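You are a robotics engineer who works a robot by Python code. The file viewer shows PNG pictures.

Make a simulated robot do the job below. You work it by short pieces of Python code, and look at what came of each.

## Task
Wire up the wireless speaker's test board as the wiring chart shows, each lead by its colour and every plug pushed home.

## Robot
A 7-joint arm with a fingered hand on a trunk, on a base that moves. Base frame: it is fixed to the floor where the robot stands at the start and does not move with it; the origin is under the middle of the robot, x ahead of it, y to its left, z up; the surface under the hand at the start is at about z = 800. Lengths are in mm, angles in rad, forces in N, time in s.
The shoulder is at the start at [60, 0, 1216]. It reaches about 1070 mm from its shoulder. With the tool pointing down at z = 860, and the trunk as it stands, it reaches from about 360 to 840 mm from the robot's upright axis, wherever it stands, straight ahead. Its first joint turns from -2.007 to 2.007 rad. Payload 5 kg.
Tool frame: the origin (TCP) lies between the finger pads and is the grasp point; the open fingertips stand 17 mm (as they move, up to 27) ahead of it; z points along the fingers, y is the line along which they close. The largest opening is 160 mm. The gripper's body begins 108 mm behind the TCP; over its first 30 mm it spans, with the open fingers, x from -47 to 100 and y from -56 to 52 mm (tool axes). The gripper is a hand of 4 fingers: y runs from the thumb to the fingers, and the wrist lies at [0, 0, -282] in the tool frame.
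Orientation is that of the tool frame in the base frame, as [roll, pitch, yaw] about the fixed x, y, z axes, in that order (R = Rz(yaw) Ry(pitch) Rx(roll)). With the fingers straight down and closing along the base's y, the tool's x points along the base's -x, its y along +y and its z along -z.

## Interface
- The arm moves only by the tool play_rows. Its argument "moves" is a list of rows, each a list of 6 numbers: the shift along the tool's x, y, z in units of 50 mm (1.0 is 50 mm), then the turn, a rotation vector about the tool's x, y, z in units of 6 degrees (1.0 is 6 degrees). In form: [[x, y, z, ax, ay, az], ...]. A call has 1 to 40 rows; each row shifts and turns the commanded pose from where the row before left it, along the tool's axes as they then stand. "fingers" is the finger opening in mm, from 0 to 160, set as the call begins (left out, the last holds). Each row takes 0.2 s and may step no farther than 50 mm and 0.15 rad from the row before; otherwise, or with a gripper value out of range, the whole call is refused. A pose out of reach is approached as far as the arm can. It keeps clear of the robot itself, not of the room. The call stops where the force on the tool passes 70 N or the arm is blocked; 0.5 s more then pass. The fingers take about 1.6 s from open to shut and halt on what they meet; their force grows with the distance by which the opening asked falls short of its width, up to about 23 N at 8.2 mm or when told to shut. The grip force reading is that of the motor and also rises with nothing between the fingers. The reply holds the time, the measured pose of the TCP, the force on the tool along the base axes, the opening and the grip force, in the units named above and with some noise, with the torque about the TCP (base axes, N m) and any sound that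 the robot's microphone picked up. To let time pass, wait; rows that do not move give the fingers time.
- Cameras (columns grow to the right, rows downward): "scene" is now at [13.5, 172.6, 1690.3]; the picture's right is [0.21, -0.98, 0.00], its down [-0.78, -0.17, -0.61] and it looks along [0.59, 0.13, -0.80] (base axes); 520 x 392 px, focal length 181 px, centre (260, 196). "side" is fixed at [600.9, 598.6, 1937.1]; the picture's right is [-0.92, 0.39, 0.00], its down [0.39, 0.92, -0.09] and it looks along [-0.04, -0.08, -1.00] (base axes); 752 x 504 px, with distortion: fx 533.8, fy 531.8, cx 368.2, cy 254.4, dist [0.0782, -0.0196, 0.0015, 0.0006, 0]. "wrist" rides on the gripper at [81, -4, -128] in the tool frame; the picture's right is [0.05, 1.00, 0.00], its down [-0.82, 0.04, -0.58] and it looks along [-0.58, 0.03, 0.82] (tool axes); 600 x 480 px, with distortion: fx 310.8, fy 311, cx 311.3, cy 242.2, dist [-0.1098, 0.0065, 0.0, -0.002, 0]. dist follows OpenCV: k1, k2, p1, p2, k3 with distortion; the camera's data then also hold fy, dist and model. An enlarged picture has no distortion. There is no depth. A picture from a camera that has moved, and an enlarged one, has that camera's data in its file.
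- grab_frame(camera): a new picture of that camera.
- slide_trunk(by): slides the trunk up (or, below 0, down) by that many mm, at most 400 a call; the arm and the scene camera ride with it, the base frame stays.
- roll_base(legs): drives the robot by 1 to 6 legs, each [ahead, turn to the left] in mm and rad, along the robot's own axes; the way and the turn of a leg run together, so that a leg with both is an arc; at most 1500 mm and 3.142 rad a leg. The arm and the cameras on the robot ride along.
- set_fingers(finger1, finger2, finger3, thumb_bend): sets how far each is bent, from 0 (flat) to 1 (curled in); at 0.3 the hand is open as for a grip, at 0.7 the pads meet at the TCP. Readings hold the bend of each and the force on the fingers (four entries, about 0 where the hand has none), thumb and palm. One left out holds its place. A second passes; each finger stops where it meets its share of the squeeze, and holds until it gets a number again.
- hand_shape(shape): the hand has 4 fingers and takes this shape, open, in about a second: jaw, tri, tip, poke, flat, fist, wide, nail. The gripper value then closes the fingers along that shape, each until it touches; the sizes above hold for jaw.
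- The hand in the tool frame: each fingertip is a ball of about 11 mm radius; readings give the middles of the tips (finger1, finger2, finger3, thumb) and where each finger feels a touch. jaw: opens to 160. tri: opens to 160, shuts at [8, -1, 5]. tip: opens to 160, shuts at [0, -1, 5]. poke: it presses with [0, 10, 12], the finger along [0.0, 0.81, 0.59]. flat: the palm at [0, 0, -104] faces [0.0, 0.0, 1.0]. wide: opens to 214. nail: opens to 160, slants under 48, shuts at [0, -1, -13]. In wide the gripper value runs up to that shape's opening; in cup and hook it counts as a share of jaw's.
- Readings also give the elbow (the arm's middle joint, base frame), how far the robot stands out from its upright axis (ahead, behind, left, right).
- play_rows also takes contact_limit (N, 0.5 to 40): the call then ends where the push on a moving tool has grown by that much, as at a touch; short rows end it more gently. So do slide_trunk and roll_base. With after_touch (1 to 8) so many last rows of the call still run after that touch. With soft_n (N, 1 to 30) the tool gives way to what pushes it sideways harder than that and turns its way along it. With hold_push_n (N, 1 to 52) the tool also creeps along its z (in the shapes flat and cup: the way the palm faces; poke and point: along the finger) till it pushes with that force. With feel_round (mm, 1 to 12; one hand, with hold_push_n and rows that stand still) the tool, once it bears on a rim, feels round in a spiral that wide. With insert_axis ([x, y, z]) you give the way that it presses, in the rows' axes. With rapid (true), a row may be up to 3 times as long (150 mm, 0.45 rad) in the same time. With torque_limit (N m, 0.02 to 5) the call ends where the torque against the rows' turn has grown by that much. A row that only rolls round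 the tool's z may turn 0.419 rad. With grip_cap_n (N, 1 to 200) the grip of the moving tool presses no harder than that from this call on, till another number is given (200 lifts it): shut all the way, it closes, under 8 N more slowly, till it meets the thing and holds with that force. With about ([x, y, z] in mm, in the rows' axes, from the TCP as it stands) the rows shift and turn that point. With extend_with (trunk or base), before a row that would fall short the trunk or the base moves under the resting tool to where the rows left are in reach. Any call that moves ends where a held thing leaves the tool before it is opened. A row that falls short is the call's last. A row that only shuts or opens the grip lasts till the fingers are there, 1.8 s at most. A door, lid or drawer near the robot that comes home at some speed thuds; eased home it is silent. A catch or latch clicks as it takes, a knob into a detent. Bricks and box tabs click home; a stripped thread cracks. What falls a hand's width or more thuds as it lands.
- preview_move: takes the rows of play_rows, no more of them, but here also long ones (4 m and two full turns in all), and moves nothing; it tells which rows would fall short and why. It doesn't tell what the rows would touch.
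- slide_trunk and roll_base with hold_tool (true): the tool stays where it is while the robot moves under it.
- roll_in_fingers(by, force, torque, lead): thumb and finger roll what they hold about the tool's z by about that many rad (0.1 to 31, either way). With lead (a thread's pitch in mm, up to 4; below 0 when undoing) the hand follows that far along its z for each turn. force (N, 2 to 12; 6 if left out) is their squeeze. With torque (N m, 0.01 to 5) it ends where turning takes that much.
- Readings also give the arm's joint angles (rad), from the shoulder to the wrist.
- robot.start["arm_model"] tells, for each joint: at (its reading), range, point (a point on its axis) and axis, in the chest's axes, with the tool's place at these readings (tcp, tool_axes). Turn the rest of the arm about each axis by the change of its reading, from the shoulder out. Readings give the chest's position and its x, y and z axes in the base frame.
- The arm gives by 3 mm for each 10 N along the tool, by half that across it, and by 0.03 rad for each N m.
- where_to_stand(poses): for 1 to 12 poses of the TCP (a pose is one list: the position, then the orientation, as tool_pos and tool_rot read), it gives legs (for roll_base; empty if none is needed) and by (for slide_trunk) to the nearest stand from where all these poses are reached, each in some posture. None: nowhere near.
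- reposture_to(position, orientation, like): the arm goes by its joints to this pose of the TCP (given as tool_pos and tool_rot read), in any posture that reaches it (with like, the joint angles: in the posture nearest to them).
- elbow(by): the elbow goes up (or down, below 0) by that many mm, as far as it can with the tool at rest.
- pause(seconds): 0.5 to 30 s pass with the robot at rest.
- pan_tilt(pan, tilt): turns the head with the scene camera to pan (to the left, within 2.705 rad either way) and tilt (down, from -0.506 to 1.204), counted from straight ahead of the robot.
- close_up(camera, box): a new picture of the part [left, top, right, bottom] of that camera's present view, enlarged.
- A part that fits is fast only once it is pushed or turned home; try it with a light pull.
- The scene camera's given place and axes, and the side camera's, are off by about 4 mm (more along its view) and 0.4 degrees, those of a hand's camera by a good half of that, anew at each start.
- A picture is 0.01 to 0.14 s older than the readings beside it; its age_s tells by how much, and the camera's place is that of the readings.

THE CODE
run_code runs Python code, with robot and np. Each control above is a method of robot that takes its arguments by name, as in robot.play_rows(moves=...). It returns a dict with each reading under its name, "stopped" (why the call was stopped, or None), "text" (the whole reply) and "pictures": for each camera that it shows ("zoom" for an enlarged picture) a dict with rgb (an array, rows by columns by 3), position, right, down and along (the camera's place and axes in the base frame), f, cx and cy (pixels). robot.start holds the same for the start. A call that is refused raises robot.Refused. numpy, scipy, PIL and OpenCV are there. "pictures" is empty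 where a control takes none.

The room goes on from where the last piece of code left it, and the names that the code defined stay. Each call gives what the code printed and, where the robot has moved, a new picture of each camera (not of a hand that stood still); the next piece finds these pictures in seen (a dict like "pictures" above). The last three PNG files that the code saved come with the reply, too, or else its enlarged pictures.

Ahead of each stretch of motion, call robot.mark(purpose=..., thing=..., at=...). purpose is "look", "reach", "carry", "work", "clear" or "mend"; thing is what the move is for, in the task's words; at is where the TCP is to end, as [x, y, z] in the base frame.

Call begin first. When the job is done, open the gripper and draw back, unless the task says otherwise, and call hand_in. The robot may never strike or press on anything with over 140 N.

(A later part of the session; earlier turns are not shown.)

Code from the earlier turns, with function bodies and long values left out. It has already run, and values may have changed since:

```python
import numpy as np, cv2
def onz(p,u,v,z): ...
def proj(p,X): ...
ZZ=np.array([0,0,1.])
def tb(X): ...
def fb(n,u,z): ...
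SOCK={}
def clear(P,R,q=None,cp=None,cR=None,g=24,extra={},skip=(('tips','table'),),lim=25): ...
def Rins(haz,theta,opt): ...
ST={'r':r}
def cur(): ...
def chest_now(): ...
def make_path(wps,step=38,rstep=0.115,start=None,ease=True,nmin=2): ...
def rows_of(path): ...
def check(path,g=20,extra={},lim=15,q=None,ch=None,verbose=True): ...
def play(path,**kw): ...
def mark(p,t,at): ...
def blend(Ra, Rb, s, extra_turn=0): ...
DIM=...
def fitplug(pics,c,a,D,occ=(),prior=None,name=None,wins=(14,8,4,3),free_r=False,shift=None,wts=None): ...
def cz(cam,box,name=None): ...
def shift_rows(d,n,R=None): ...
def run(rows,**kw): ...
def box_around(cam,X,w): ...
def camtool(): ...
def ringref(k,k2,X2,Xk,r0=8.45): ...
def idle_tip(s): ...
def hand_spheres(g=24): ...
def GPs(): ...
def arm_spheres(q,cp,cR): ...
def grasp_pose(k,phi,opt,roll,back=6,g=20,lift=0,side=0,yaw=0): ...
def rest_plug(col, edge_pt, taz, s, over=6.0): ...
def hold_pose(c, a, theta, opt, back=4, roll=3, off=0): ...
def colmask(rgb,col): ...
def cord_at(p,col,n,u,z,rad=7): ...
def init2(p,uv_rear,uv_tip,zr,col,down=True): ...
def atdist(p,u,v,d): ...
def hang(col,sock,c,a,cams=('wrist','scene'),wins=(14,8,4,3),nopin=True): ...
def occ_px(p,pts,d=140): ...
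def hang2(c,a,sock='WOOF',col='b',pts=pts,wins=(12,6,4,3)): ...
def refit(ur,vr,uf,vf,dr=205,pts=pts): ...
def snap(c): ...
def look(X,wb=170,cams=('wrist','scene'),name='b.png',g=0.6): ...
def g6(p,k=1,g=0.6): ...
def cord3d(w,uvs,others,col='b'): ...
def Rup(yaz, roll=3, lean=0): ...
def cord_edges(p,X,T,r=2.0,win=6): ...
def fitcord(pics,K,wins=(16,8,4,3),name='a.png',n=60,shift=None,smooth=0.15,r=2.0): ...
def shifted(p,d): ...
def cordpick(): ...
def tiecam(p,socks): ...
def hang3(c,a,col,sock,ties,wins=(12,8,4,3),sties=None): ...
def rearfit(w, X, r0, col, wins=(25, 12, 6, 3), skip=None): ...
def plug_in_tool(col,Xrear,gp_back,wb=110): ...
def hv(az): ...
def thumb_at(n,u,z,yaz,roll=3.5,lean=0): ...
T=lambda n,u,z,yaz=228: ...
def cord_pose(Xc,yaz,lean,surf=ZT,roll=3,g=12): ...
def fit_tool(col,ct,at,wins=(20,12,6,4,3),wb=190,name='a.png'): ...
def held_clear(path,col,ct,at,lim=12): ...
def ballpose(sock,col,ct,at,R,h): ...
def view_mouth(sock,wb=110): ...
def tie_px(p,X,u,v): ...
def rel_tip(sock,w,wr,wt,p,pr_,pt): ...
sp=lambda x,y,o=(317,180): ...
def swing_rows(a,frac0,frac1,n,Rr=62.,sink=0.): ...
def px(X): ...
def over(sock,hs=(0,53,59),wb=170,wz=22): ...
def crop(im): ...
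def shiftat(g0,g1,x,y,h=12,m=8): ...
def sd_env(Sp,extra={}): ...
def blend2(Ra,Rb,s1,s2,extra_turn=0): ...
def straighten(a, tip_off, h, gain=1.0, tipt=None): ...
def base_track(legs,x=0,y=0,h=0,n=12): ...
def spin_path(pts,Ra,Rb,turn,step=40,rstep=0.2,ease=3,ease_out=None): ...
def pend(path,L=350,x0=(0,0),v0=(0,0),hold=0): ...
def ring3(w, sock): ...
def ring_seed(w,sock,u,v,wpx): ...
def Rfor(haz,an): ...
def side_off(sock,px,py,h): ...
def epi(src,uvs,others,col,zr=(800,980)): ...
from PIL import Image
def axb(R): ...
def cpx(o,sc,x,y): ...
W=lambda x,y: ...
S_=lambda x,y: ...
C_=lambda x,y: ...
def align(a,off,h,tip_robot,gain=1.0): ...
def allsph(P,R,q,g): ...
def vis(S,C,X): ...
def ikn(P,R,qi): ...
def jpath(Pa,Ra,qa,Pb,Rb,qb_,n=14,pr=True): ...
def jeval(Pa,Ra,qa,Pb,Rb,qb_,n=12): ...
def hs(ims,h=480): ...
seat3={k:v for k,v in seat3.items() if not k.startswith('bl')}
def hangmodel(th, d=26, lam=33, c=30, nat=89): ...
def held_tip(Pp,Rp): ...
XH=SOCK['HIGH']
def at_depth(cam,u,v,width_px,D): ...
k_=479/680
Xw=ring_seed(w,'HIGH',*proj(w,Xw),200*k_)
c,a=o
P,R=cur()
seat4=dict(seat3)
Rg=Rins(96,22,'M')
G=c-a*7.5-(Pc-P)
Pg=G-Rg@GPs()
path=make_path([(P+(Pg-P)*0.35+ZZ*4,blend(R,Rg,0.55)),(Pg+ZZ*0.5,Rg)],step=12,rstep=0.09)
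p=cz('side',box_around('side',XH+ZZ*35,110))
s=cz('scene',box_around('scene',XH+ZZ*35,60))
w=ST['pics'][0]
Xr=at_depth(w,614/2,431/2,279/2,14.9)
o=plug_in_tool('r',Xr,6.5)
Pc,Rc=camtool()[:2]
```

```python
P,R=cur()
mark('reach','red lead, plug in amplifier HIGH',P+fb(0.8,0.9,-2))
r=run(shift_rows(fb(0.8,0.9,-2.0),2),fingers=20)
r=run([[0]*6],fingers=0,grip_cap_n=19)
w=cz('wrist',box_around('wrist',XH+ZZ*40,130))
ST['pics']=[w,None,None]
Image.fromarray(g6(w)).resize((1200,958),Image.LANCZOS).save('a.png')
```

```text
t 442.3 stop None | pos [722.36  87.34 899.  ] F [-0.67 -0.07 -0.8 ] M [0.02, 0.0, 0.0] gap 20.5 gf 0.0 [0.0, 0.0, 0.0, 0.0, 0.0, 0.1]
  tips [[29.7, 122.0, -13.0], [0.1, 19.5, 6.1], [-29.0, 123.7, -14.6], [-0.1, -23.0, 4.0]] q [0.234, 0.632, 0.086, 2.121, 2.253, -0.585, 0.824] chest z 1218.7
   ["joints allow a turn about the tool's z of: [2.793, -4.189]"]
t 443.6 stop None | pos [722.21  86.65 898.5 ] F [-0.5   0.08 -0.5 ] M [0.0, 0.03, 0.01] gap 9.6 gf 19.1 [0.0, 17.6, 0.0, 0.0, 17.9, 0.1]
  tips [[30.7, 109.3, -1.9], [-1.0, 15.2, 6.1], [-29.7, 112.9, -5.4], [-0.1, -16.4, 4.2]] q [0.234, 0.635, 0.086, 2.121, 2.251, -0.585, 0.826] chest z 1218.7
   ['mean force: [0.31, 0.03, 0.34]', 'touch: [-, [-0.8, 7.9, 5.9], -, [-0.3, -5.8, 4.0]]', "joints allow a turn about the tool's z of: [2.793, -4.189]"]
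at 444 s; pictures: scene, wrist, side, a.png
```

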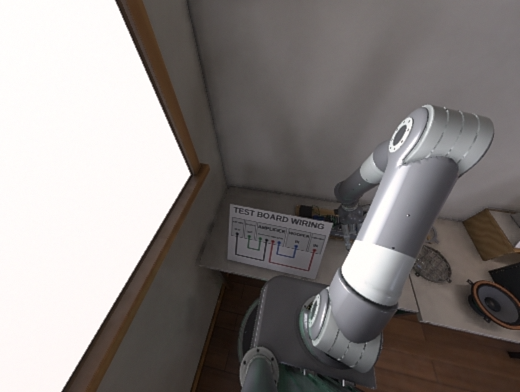

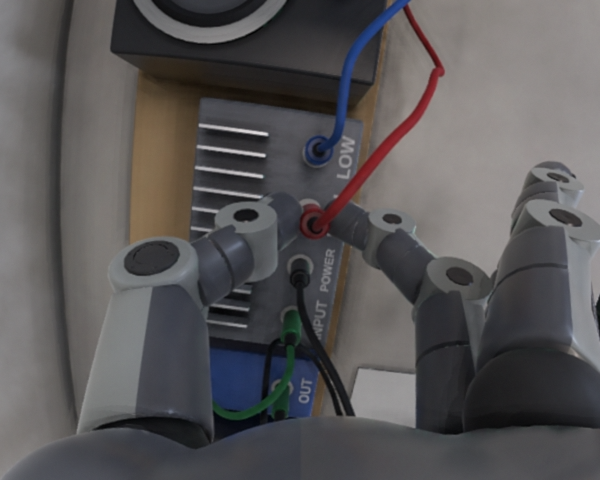

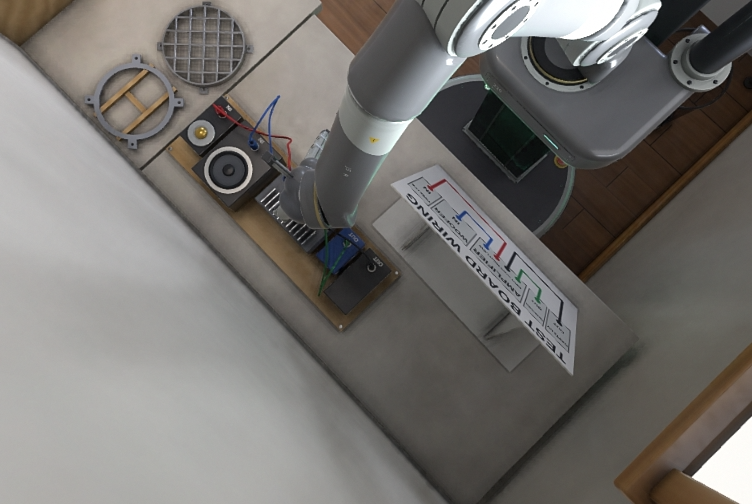

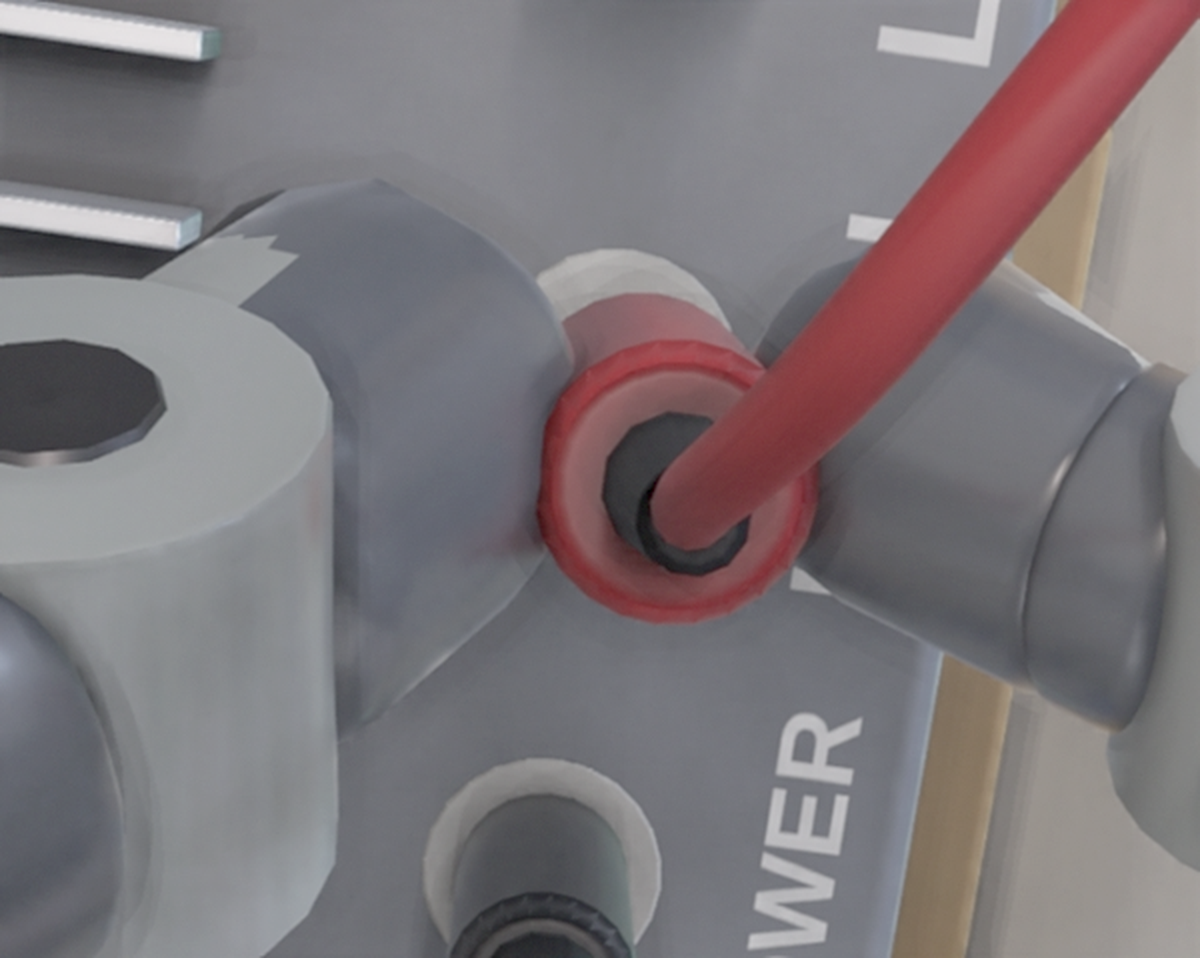

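```python
w=ST['pics'][0]
Xr=at_depth(w,680/2,480/2,279/2,14.9)
o=plug_in_tool('r',Xr,6.5)
Pc,Rc=camtool()[:2]; P,R=cur(); print(tb(Pc),tb(P))
# fins: front top corner from the two wrist views / side view
pz=cz('side',box_around('side',XH+fb(30,-20,10),60))
for z_ in (862,866,870):
    print(z_,tb(onz(w,217/2,42/2,z_)),tb(onz(w,200/2,228/2,z_)),tb(onz(w,542/2,873/2,854.8)))
for pt_ in ([745,88,860],[749,88,860],[753,88,860],[760,88,875]):
    print(pt_,sd_env(np.array([np.r_[fb(*pt_),0]]))['fins'])
for h_ in (18,20,22,24):
    print(h_,clear(P+fb(2.2,0,-h_),R,g=10,extra=seat4,lim=10))
T_=Pc+Rc@np.array([-0.1,-16.4,4.2]); print(tb(T_))
```

```text
rear [720.93  86.62 901.62] grip point - pads: board [-2.21  0.73 -0.04] tool [-0.9  2.1 -0.3]
[722.25  87.73 899.78] [722.21  86.65 898.5 ]
862 [752.05  69.17 862.  ] [751.78  81.07 862.  ] [723.46 123.53 854.8 ]
866 [751.55  69.03 866.  ] [751.29  80.68 866.  ] [723.46 123.53 854.8 ]
870 [751.05  68.89 870.  ] [750.79  80.29 870.  ] [723.46 123.53 854.8 ]
[745, 88, 860] 7.999999999999773
[749, 88, 860] 3.9999999999997726
[753, 88, 860] -2.2737367544323206e-13
[760, 88, 875] 10.700000000000045
18 [(4.1, 'tips', 'amp'), (4.8, 'tips', 'fins'), (7.1, 'dist', 'fins'), (9.3, 'f3', 'k3'), (9.3, 'f3', 'k4')]
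20 [(2.1, 'tips', 'amp'), (3.4, 'tips', 'fins'), (5.3, 'dist', 'fins'), (8.2, 'f3', 'k3'), (8.2, 'f3', 'k4'), (8.8, 'palm', 'k3'), (8.8, 'palm', 'k4')]
22 [(0.1, 'tips', 'amp'), (2.1, 'tips', 'fins'), (3.6, 'dist', 'fins'), (6.8, 'palm', 'k3'), (6.8, 'palm', 'k4'), (7.2, 'f3', 'k3'), (7.2, 'f3', 'k4'), (8.6, 'dist', 'amp')]
24 [(-1.9, 'tips', 'amp'), (1.0, 'tips', 'fins'), (2.0, 'dist', 'fins'), (4.9, 'palm', 'k3'), (4.9, 'palm', 'k4'), (6.3, 'f3', 'k3'), (6.3, 'f3', 'k4'), (6.6, 'dist', 'amp'), (8.7, 'knuck', 'fins')]
[738.72  87.82 895.86]
at 444 s; pictures: b.png
```

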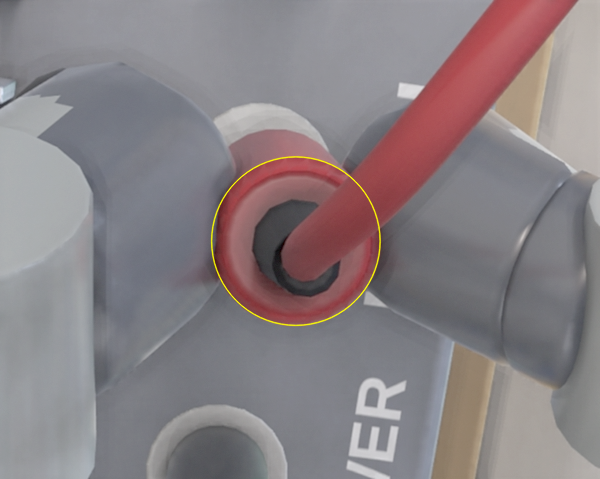

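```python
P,R=cur()
mark('work','red lead, push plug home in amplifier HIGH',P+fb(2.2,0,-21))
r=run(shift_rows(fb(2.2,-0.2,-1.5),1)+shift_rows(fb(0,0,-26.5),9),contact_limit=19)
print([l for l in ST['r']['text'].split('\n') if 'heard' in l or 'stop' in l])
w=cz('wrist',box_around('wrist',XH+ZZ*22,150)); s=cz('scene',box_around('scene',XH+ZZ*20,60))
ST['pics']=[w,None,s]
Image.fromarray(hs([g6(w),g6(s)],700)).save('a.png')
```

```text
t 446.1 stop None | pos [724.28  87.05 875.9 ] F [-1.01 -0.69 13.2 ] M [-0.07, 0.07, 0.01] gap 10.3 gf 19.2 [0.0, 21.3, 0.0, 0.0, 20.5, 0.0]
  tips [[30.2, 103.5, 2.0], [-1.0, 15.2, 6.1], [-30.1, 98.0, 4.4], [-0.1, -16.4, 4.2]] q [0.215, 0.691, 0.063, 2.098, 2.21, -0.553, 0.859] chest z 1218.5
   ['touch: [-, [-1.5, 8.0, 4.5], -, [0.4, -5.9, 3.6]]', "joints allow a turn about the tool's z of: [2.793, -4.189]", 'heard: snap']
['heard: snap']
at 446 s; pictures: scene, wrist, side, a.png
```

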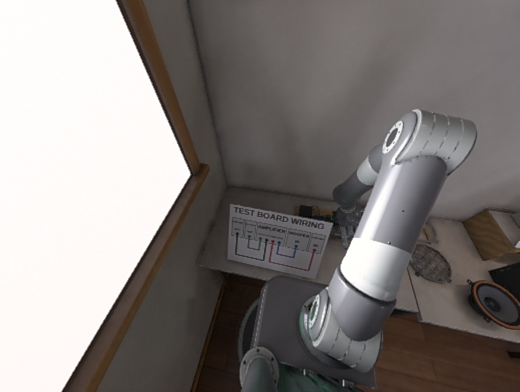

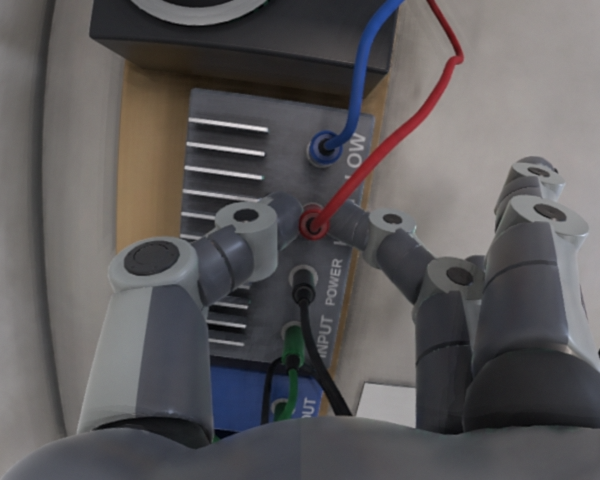

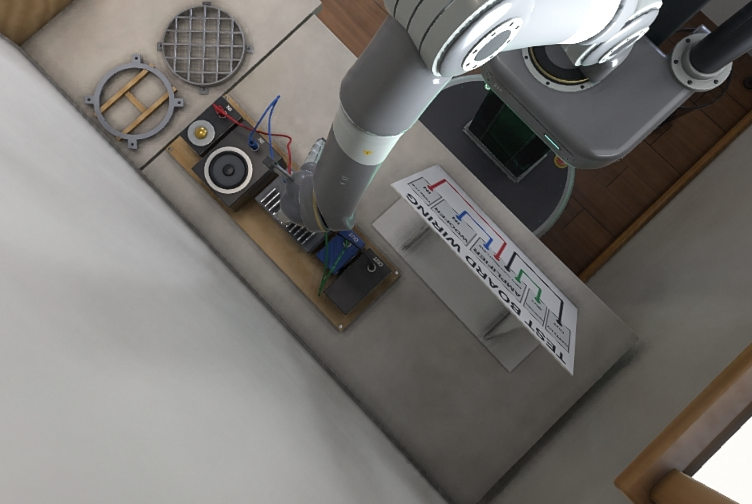

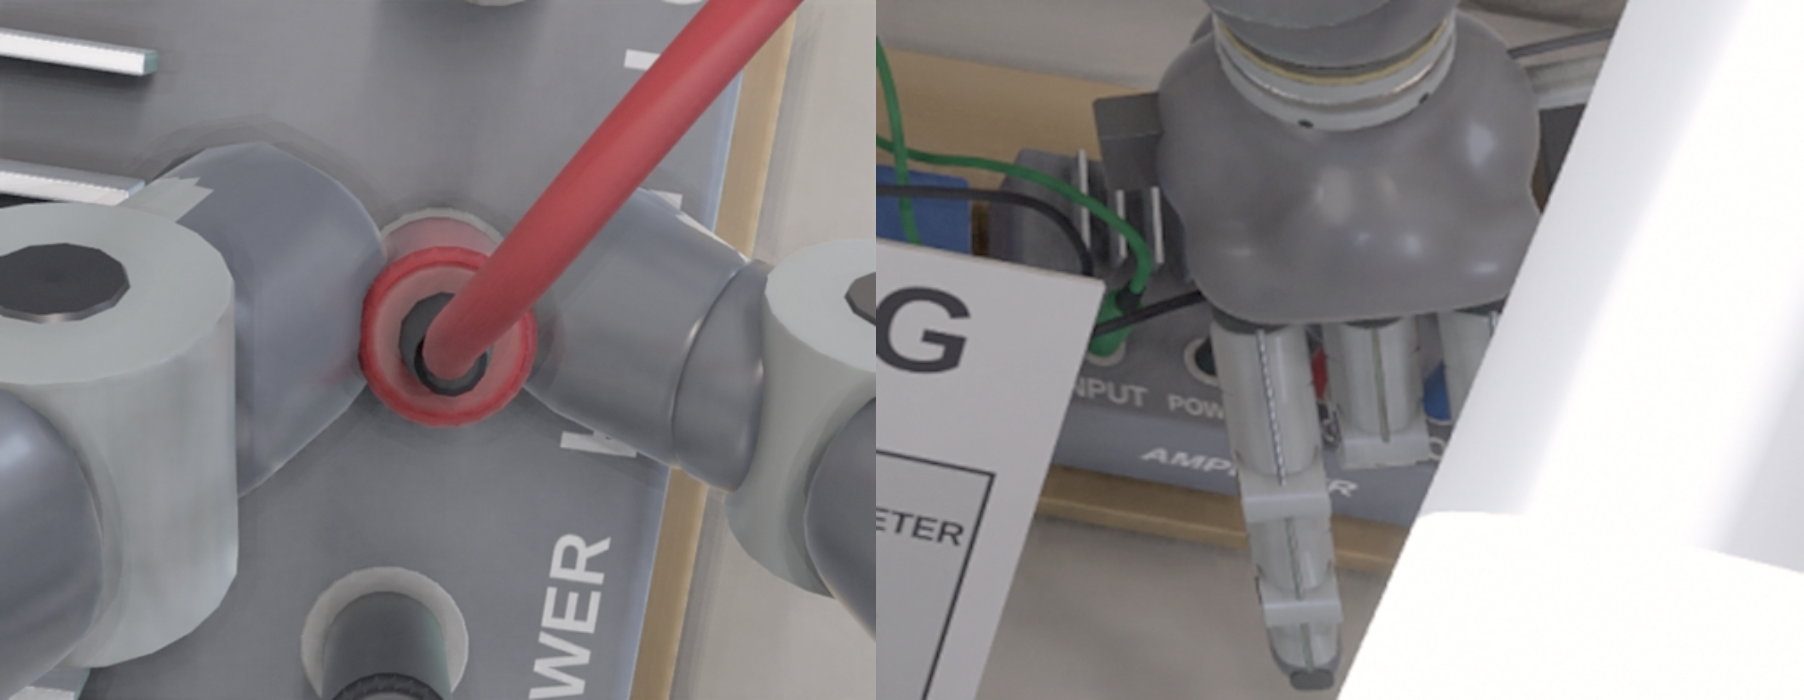

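```python
P,R=cur()
mark('work','red lead, light pull at amplifier HIGH',P+fb(0,0,3))
r=run(shift_rows(fb(0,0,8.0),7),contact_limit=15.5)
print([l for l in ST['r']['text'].split('\n') if 'heard' in l or 'stop' in l])
w=cz('wrist',box_around('wrist',XH+ZZ*22,150))
Image.fromarray(g6(w)).save('a.png')
```

```text
t 447.8 stop None | pos [725.69  87.37 878.2 ] F [-1.63 -0.35  0.5 ] M [-0.05, 0.08, 0.01] gap 9.7 gf 19.5 [0.0, 18.5, 0.0, 0.0, 16.2, 0.1]
  tips [[30.2, 103.5, 2.0], [-1.0, 15.2, 6.1], [-30.1, 98.0, 4.4], [-0.1, -16.4, 4.2]] q [0.22, 0.686, 0.068, 2.098, 2.22, -0.559, 0.85] chest z 1218.6
   ['touch: [-, [-0.1, 8.4, 5.2], -, [0.8, -7.3, 4.4]]', "joints allow a turn about the tool's z of: [2.793, -4.189]"]
[]
at 448 s; pictures: scene, wrist, side, a.png
```

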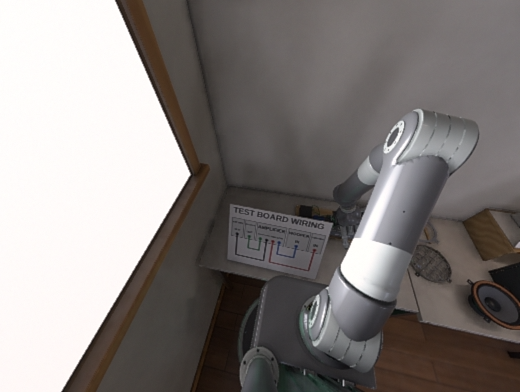

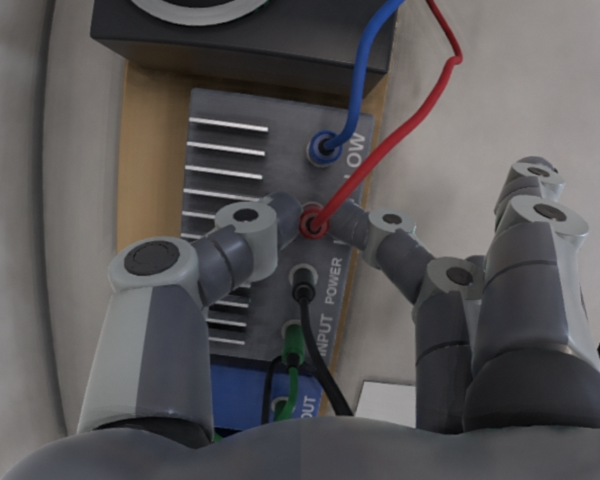

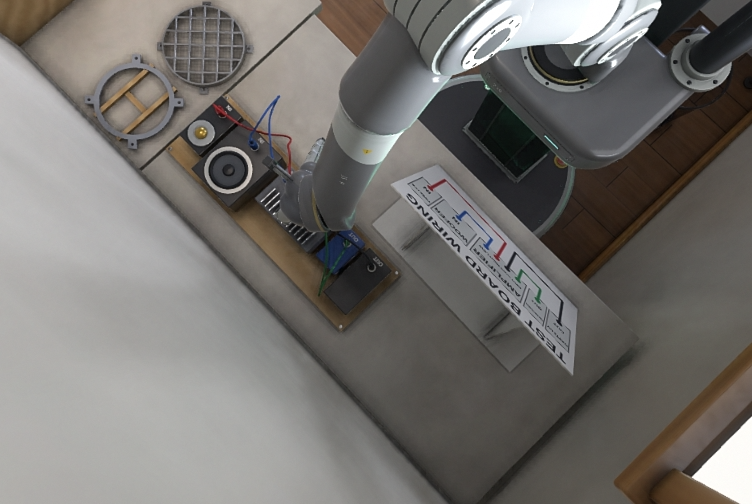

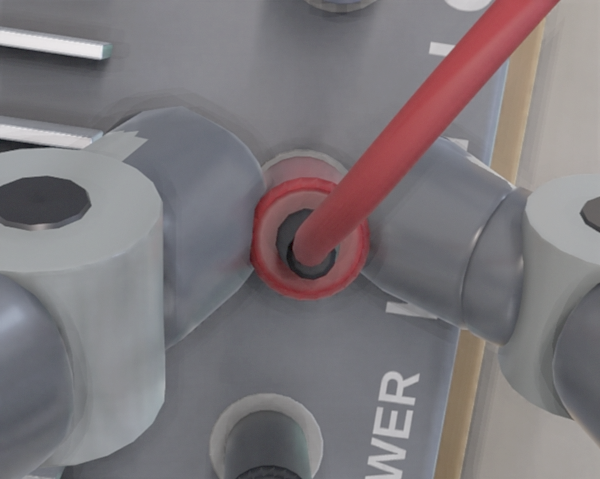

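```python
P,R=cur()
mark('work','red lead, light pull at amplifier HIGH',P+fb(0,0,1))
r=run(shift_rows(fb(-0.4,0,2.2),3),contact_limit=3.0)
print([l for l in ST['r']['text'].split('\n') if 'heard' in l or 'stop' in l])
w=cz('wrist',box_around('wrist',XH+ZZ*22,150))
Image.fromarray(g6(w)).save('a.png')
```

```text
t 449.0 stop stopped in row 3: the force on the tool changed by as much as was asked; the commanded pose now lies on the row's line, as far along as the tool got | pos [725.78  87.34 878.7 ] F [-0.94 -0.5   0.3 ] M [-0.07, 0.03, 0.01] gap 9.6 gf 19.0 [0.0, 18.2, 0.1, 0.0, 16.8, 0.0]
  tips [[30.2, 103.5, 2.0], [-1.0, 15.2, 6.1], [-30.1, 98.0, 4.4], [-0.1, -16.4, 4.2]] q [0.22, 0.686, 0.068, 2.1, 2.217, -0.557, 0.852] chest z 1218.8
   ['touch: [-, [-1.5, 8.7, 4.8], -, [0.4, -5.6, 3.6]]', "joints allow a turn about the tool's z of: [2.793, -4.189]", "stopped in row 3: the force on the tool changed by as much as was asked; the commanded pose now lies on the row's line, as far along as the tool got"]
["stopped in row 3: the force on the tool changed by as much as was asked; the commanded pose now lies on the row's line, as far along as the tool got"]
at 449 s; pictures: scene, wrist, side, a.png
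```

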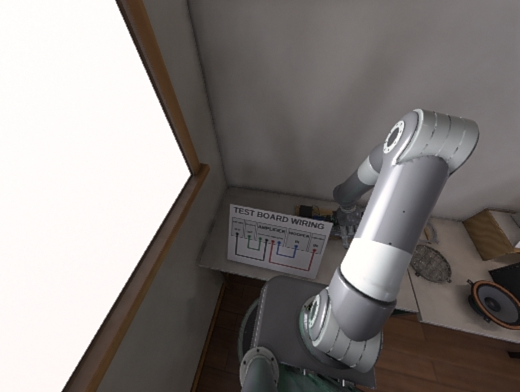

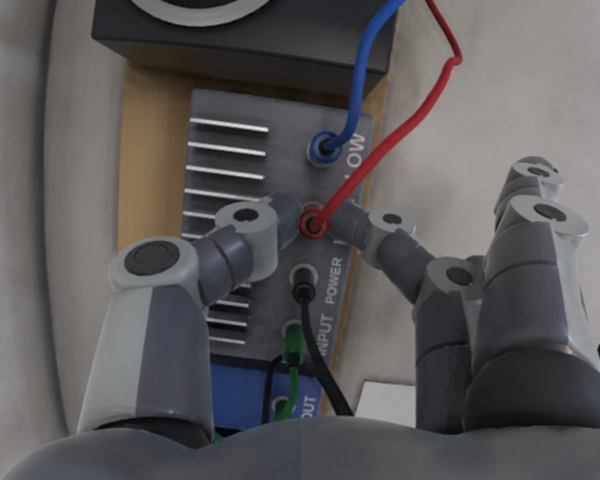

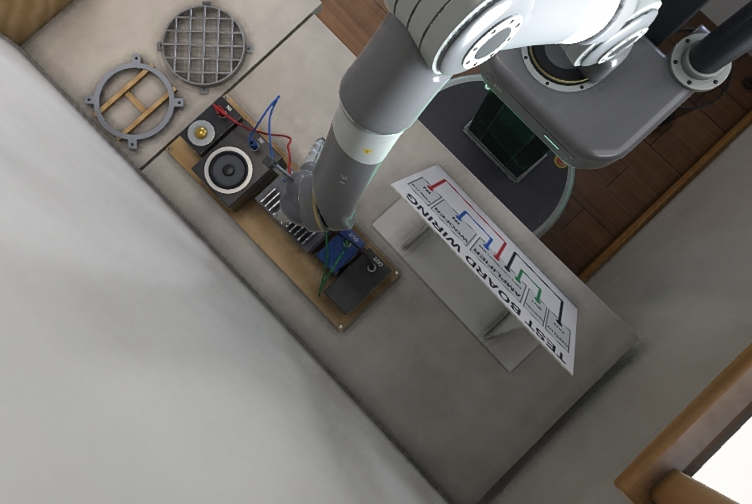

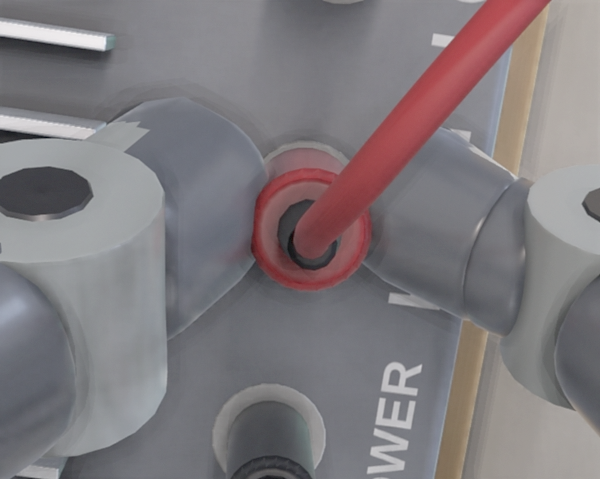

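```python
P,R=cur(); cp,cR=chest_now()
d1=fb(-0.5,1,20); d2=fb(0,14,45)
check([(P,R),(P+d1,R),(P+d1+d2*0.5,R),(P+d1+d2,R)],g=21,extra=seat4,lim=14)
mark('clear','red lead, plug in amplifier HIGH',P+d1+d2)
r=run([[0]*6]*2+shift_rows(d1,3)+shift_rows(d2,5),fingers=21,contact_limit=5)
w=cz('wrist',box_around('wrist',XH+ZZ*22,260)); s=cz('scene',box_around('scene',XH+ZZ*20,70))
Image.fromarray(hs([g6(w),g6(s)],700)).save('a.png')
```

```text
rows 3 q end [ 0.27  0.54  0.17  2.12  2.41 -0.7   0.74] 
 near: [(-0.5, 0, ('tips', 'fins')), (2.4, 0, ('tips', 'amp')), (3.3, 0, ('dist', 'fins')), (7.1, 0, ('f3', 'k3')), (7.1, 0, ('f3', 'k4')), (9.9, 0, ('palm', 'k3')), (9.9, 0, ('palm', 'k4')), (11.0, 0, ('dist', 'amp')), (12.6, 0, ('knuck', 'fins'))]
t 453.1 stop None | pos [724.44 101.95 944.4 ] F [-0.07 -0.19 -0.4 ] M [-0.02, 0.03, 0.03] gap 21.8 gf 0.1 [0.0, 0.1, 0.1, 0.1, 0.0, 0.1]
  tips [[29.6, 124.7, -15.5], [-0.7, 20.7, 5.5], [-29.8, 121.2, -10.4], [0.4, -22.6, 3.5]] q [0.267, 0.532, 0.159, 2.129, 2.4, -0.684, 0.735] chest z 1218.8
   ["joints allow a turn about the tool's z of: [2.618, -4.189]"]
at 453 s; pictures: scene, wrist, side, a.png
```

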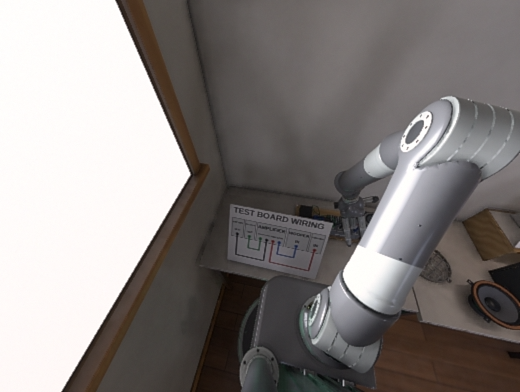

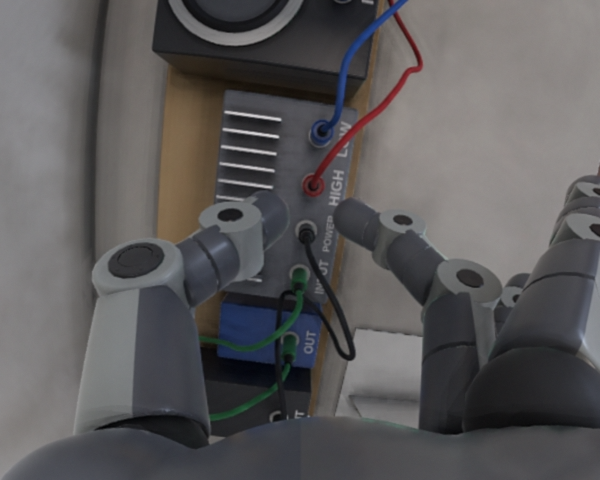

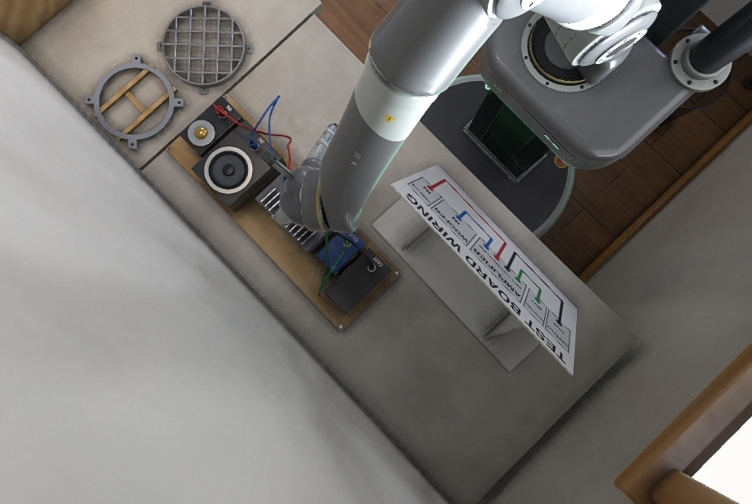

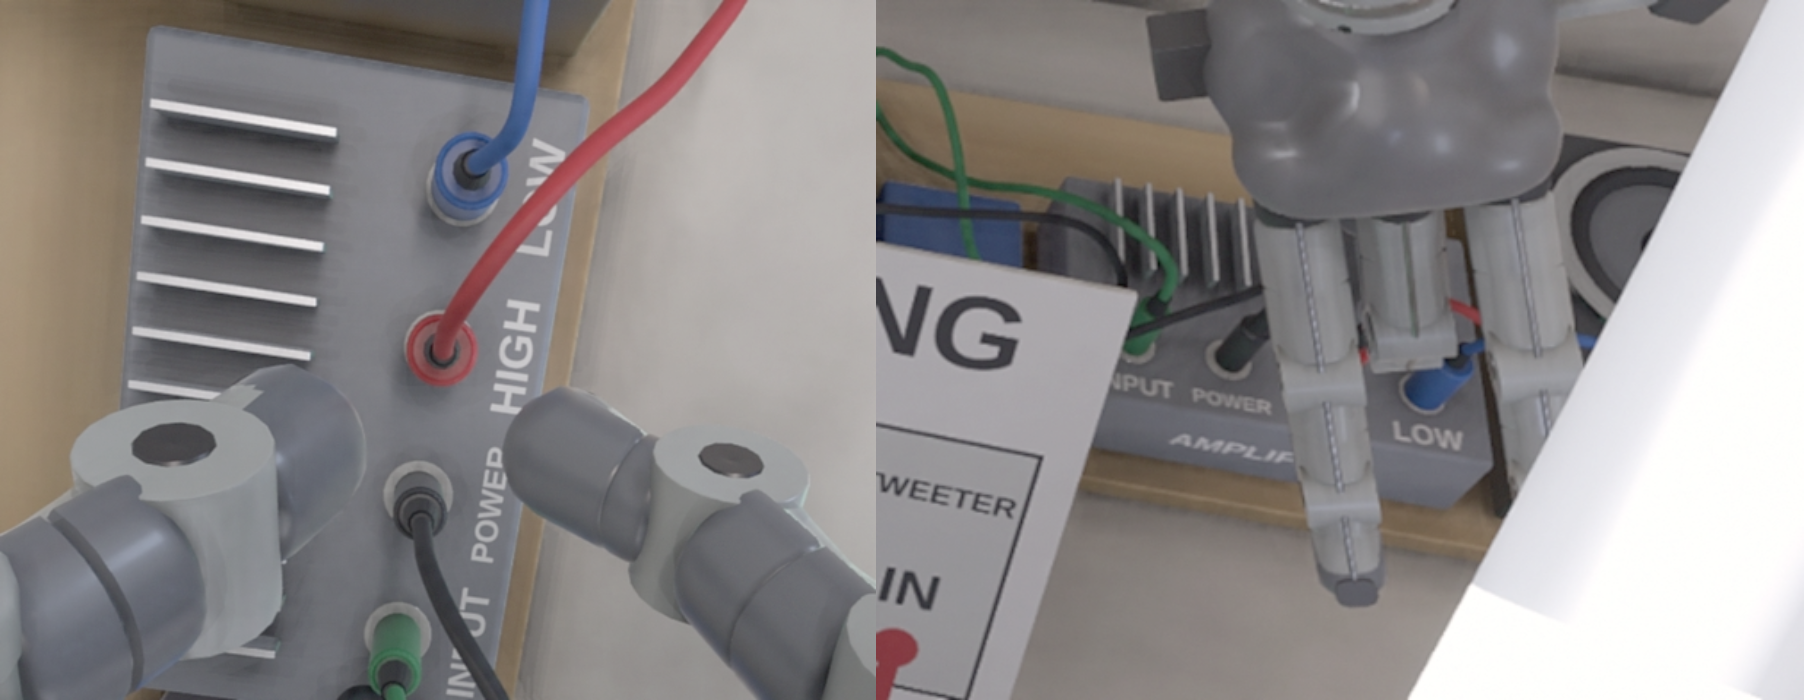

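```python
P,R=cur(); cp,cR=chest_now()
Pf=fb(620,-70,1110); Rf=Rins(100,20,'M')
path=make_path([(fb(712,85,1020),blend(R,Rf,0.3)),(Pf,Rf)],step=32)
check(path,g=100,extra=seat4,lim=40)
q=np.array(ST['r']['joint angles'])
for Pp,Rp in path: q=ikn(Pp,Rp,q)[0]
print(q)
pv=robot.preview_move(moves=rows_of(path)); print(pv['text'][:500])
```

```text
ik short 10 2.8 [ 0.77  0.13  0.24  2.16  2.86 -0.79 -0.17]
ik short 11 5.5 [ 0.86  0.13  0.28  2.15  2.86 -0.78 -0.23]
ik short 12 4.8 [ 0.93  0.13  0.33  2.15  2.86 -0.78 -0.26]
rows 12 q end [ 0.93  0.13  0.33  2.15  2.86 -0.78 -0.26] 
 near: []
[ 0.97  0.13  0.37  2.15  2.86 -0.78 -0.25]
every row is in reach
fingertips at the last pose, as now bent (base frame): [[509.0, 69.0, 1132.0], [587.0, 140.0, 1102.0], [484.0, 118.0, 1108.0], [625.0, 163.0, 1105.0]]
at 453 s; pictures: scene, wrist, side
```

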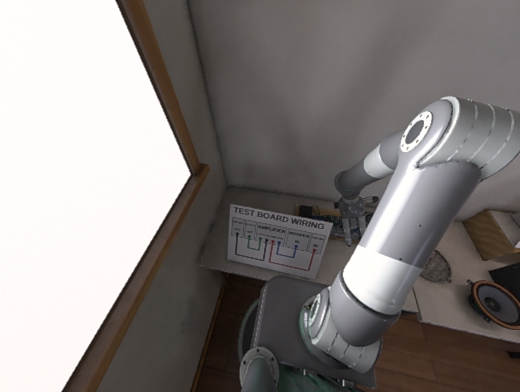

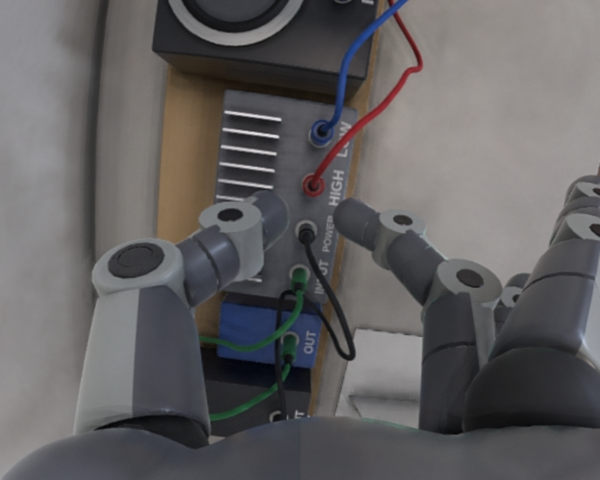

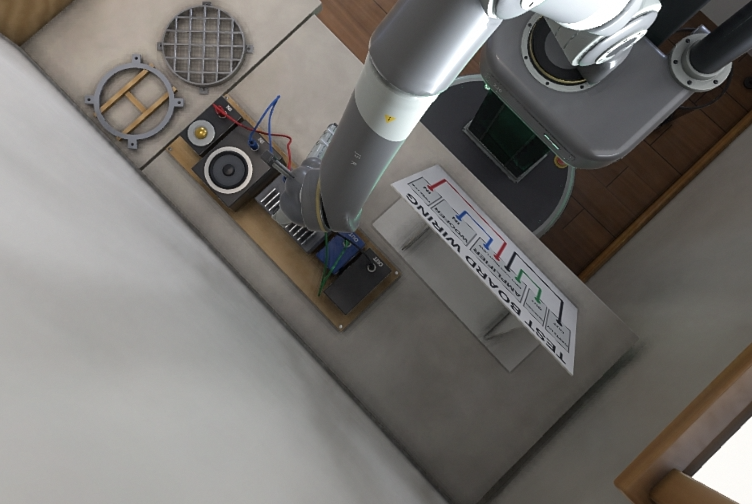

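```python
Pf=fb(615,-60,1085); Rf=Rins(118,24,'M')
path=make_path([(fb(712,85,1015),blend(R,Rf,0.3)),(Pf,Rf)],step=32)
q=np.array(ST['r']['joint angles']); Q=[]
for Pp,Rp in path: q=ikn(Pp,Rp,q)[0]; Q.append(q)
Q=np.array(Q); print(Q.max(0),Q.min(0))
check(path,g=100,extra=seat4,lim=40)
if Q[:,4].max()<2.84:
    mark('clear','test board, all leads wired',Pf)
    r=play(path,fingers=100)
    pa=cz('side',box_around('side',fb(724,-50,880),150)); pb=cz('side',box_around('side',fb(724,200,880),140))
    Image.fromarray(g6(pa)).resize((1504,1006),Image.LANCZOS).save('a.png'); Image.fromarray(g6(pb)).resize((1504,1006),Image.LANCZOS).save('b.png')
```

```text
[ 0.86  0.53  0.27  2.3   2.79 -0.48  0.73] [ 0.27  0.08  0.16  2.12  2.41 -0.73 -0.63]
rows 11 q end [ 0.86  0.08  0.22  2.3   2.79 -0.48 -0.63] 
 near: []
t 455.6 stop None | pos [ 615.51  -60.72 1084.  ] F [ 0.51 -0.62  0.  ] M [0.01, -0.01, -0.02] gap 99.7 gf 0.0 [0.0, 0.1, 0.0, 0.1, 0.0, 0.0]
  tips [[29.6, 124.7, -15.5], [0.3, 59.6, 6.9], [-30.0, 124.8, -15.0], [-0.2, -62.7, 4.0]] q [0.855, 0.08, 0.199, 2.307, 2.81, -0.463, -0.661] chest z 1218.8
   ["joints allow a turn about the tool's z of: [3.665, -2.443]"]
  err [ 0.51 -0.72 -1.  ] [ 0.3  -0.47  0.16]
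at 456 s; pictures: scene, wrist, side, a.png, b.png
```

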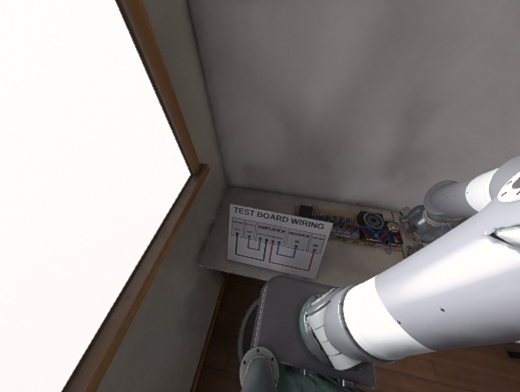

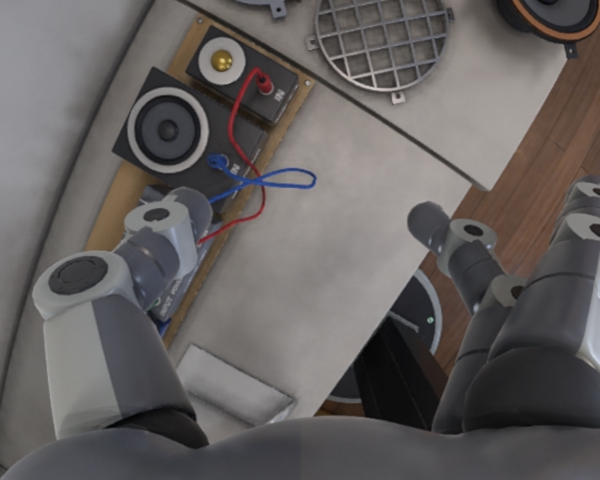

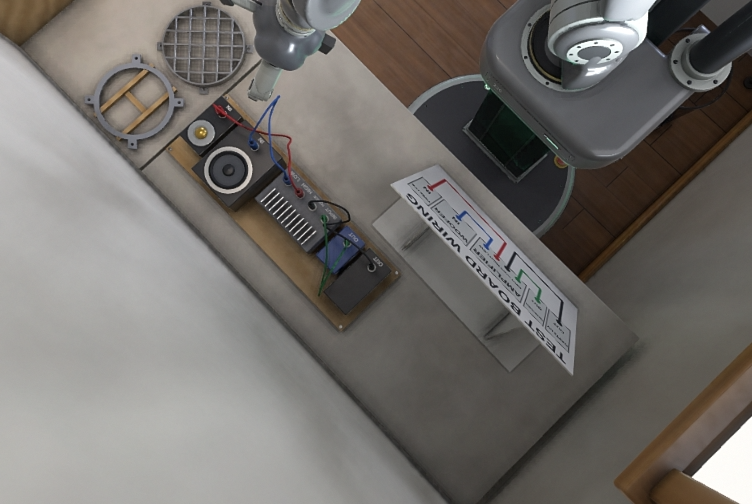

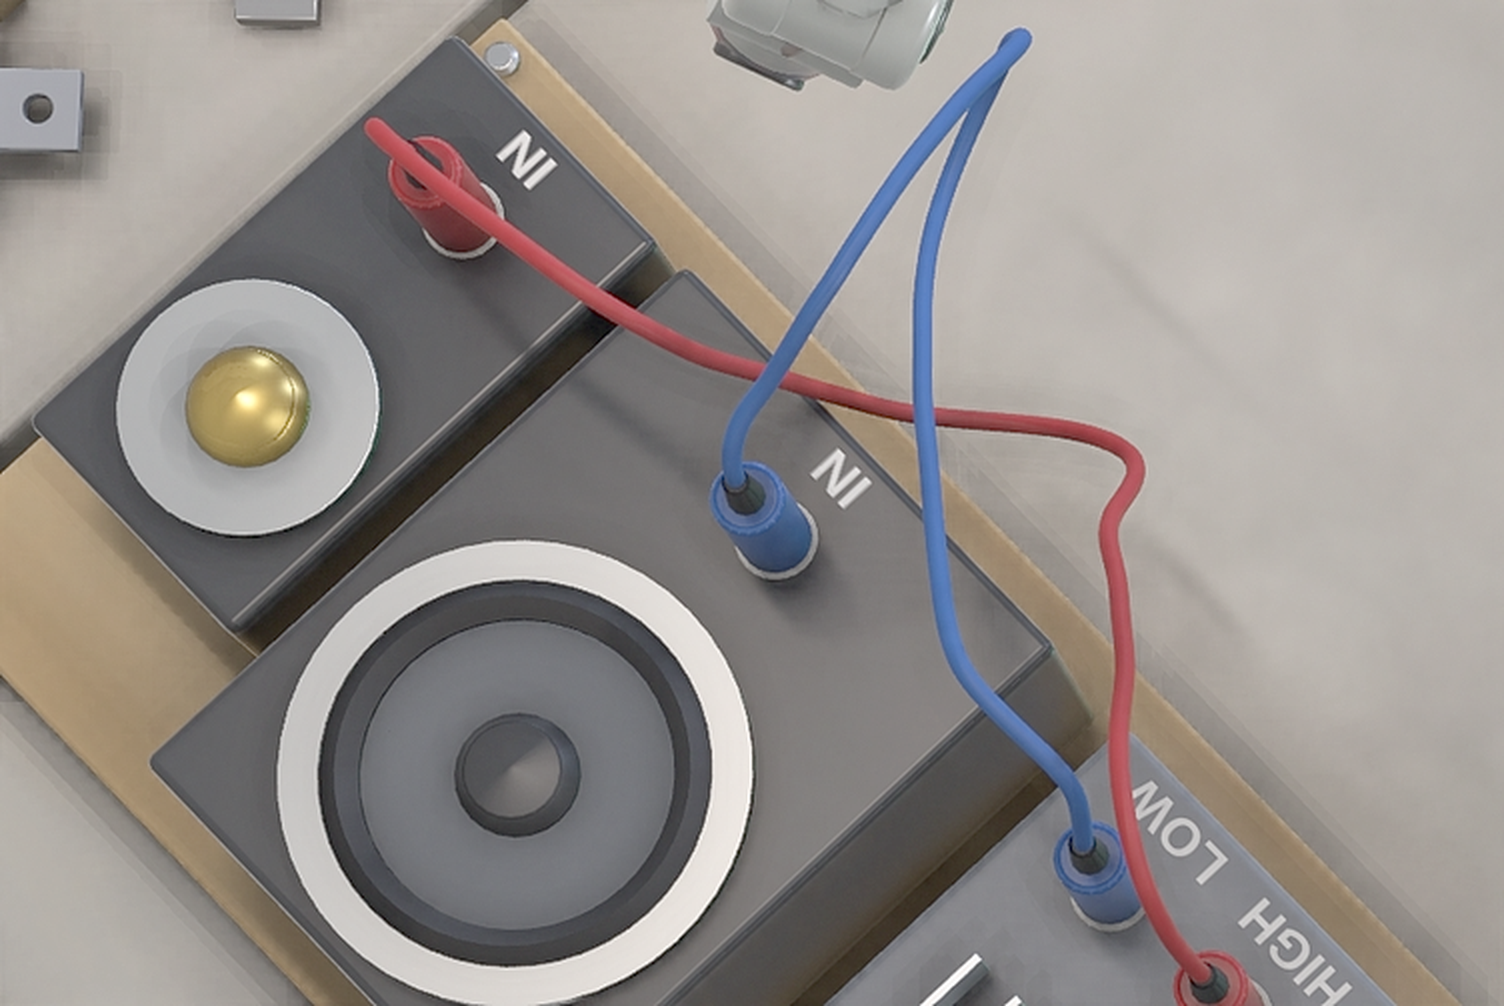

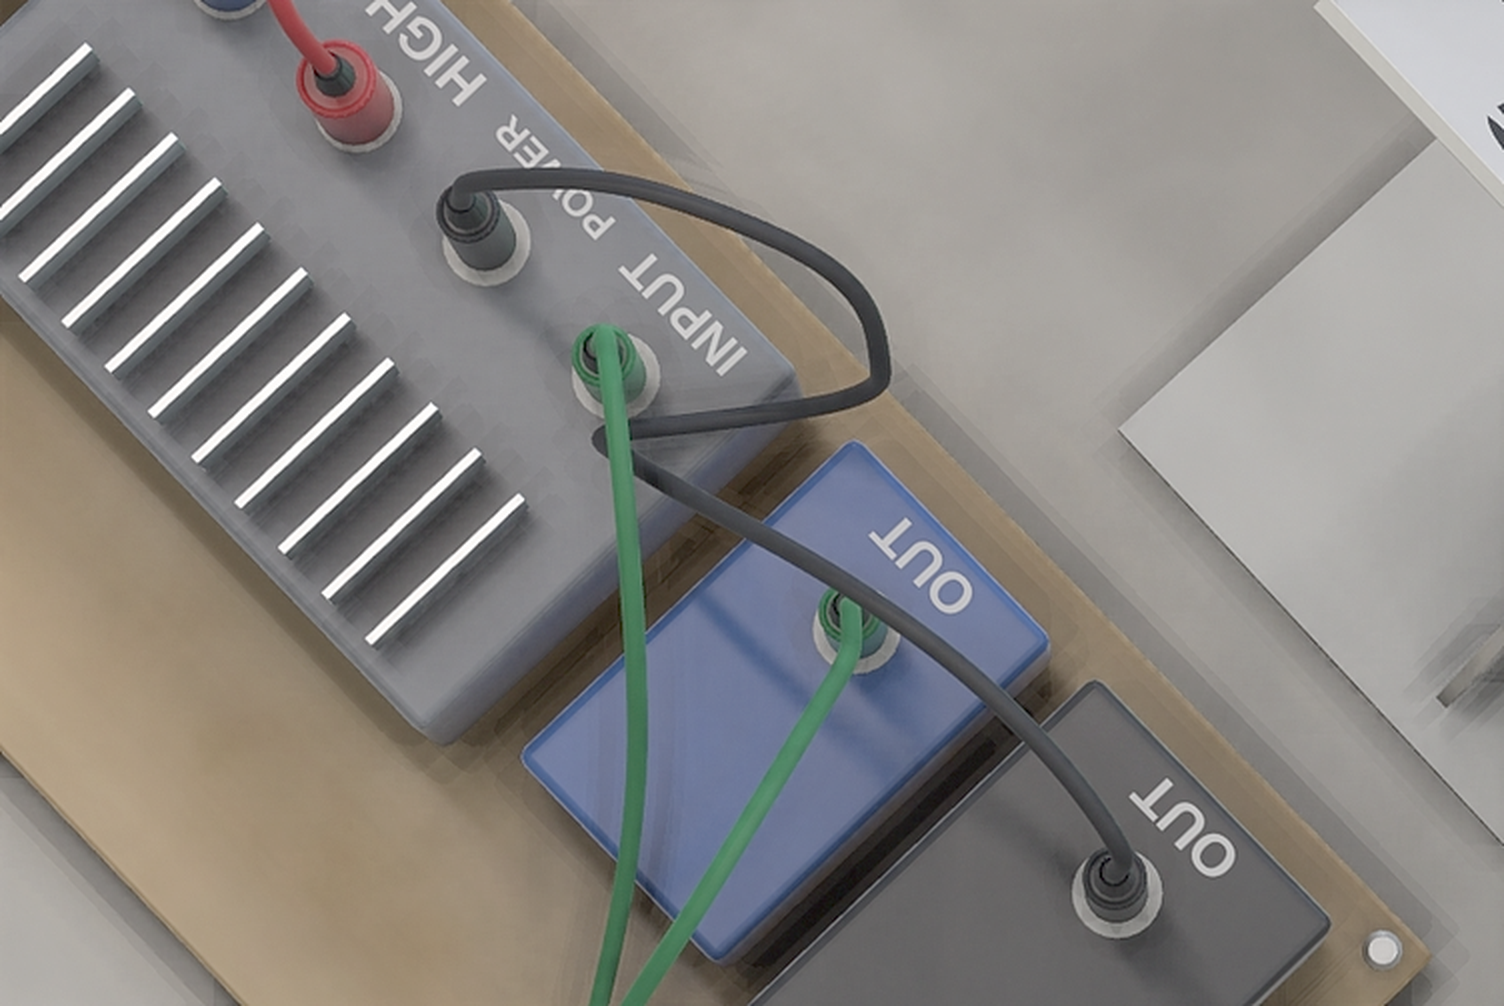

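```python
ch=cz('scene',[222,195,342,285])
Image.fromarray(g6(ch)).resize((1300,980),Image.LANCZOS).save('a.png')
cols={'TWEET':'r','WOOF':'b','LOW':'b','HIGH':'r','POWER':'k','INPUT':'g','REC':'g','BAT':'k'}
rowsS=[];rowsC=[]
for k,col in cols.items():
    X=SOCK[k]
    for cam,wb,hw,L in (('side',125,50,rowsS),('scene',86,32,rowsC)):
        z=cz(cam,box_around(cam,X+ZZ*14,wb)); u_,v_=proj(z,X+ZZ*14); im=g6(z)
        im=np.pad(im,((60,60),(60,60),(0,0)))
        cr=im[int(v_)+60-hw:int(v_)+60+hw,int(u_)+60-hw:int(u_)+60+hw]
        cr=cv2.resize(cr,(400,400),interpolation=cv2.INTER_CUBIC).copy(); sc_=400/(2*hw)
        if cam=='side':
            th=np.linspace(0,2*np.pi,28)
            for t_ in th:
                a_,b_=proj(z,X+ZZ*27.5+DIM[col]['r']*np.array([np.cos(t_),np.sin(t_),0]))
                cv2.circle(cr,(int((a_-int(u_)+hw+0.5)*sc_),int((b_-int(v_)+hw+0.5)*sc_)),1,(255,255,0),-1)
        cv2.putText(cr,k,(8,28),cv2.FONT_HERSHEY_SIMPLEX,0.9,(255,255,0),2)
        L.append(cr)
Image.fromarray(np.vstack([np.hstack(rowsS[:4]),np.hstack(rowsS[4:])])).save('b.png')
Image.fromarray(np.vstack([np.hstack(rowsC[:4]),np.hstack(rowsC[4:])])).save('c.png')
```

```text
at 456 s; pictures: a.png, b.png, c.png
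```

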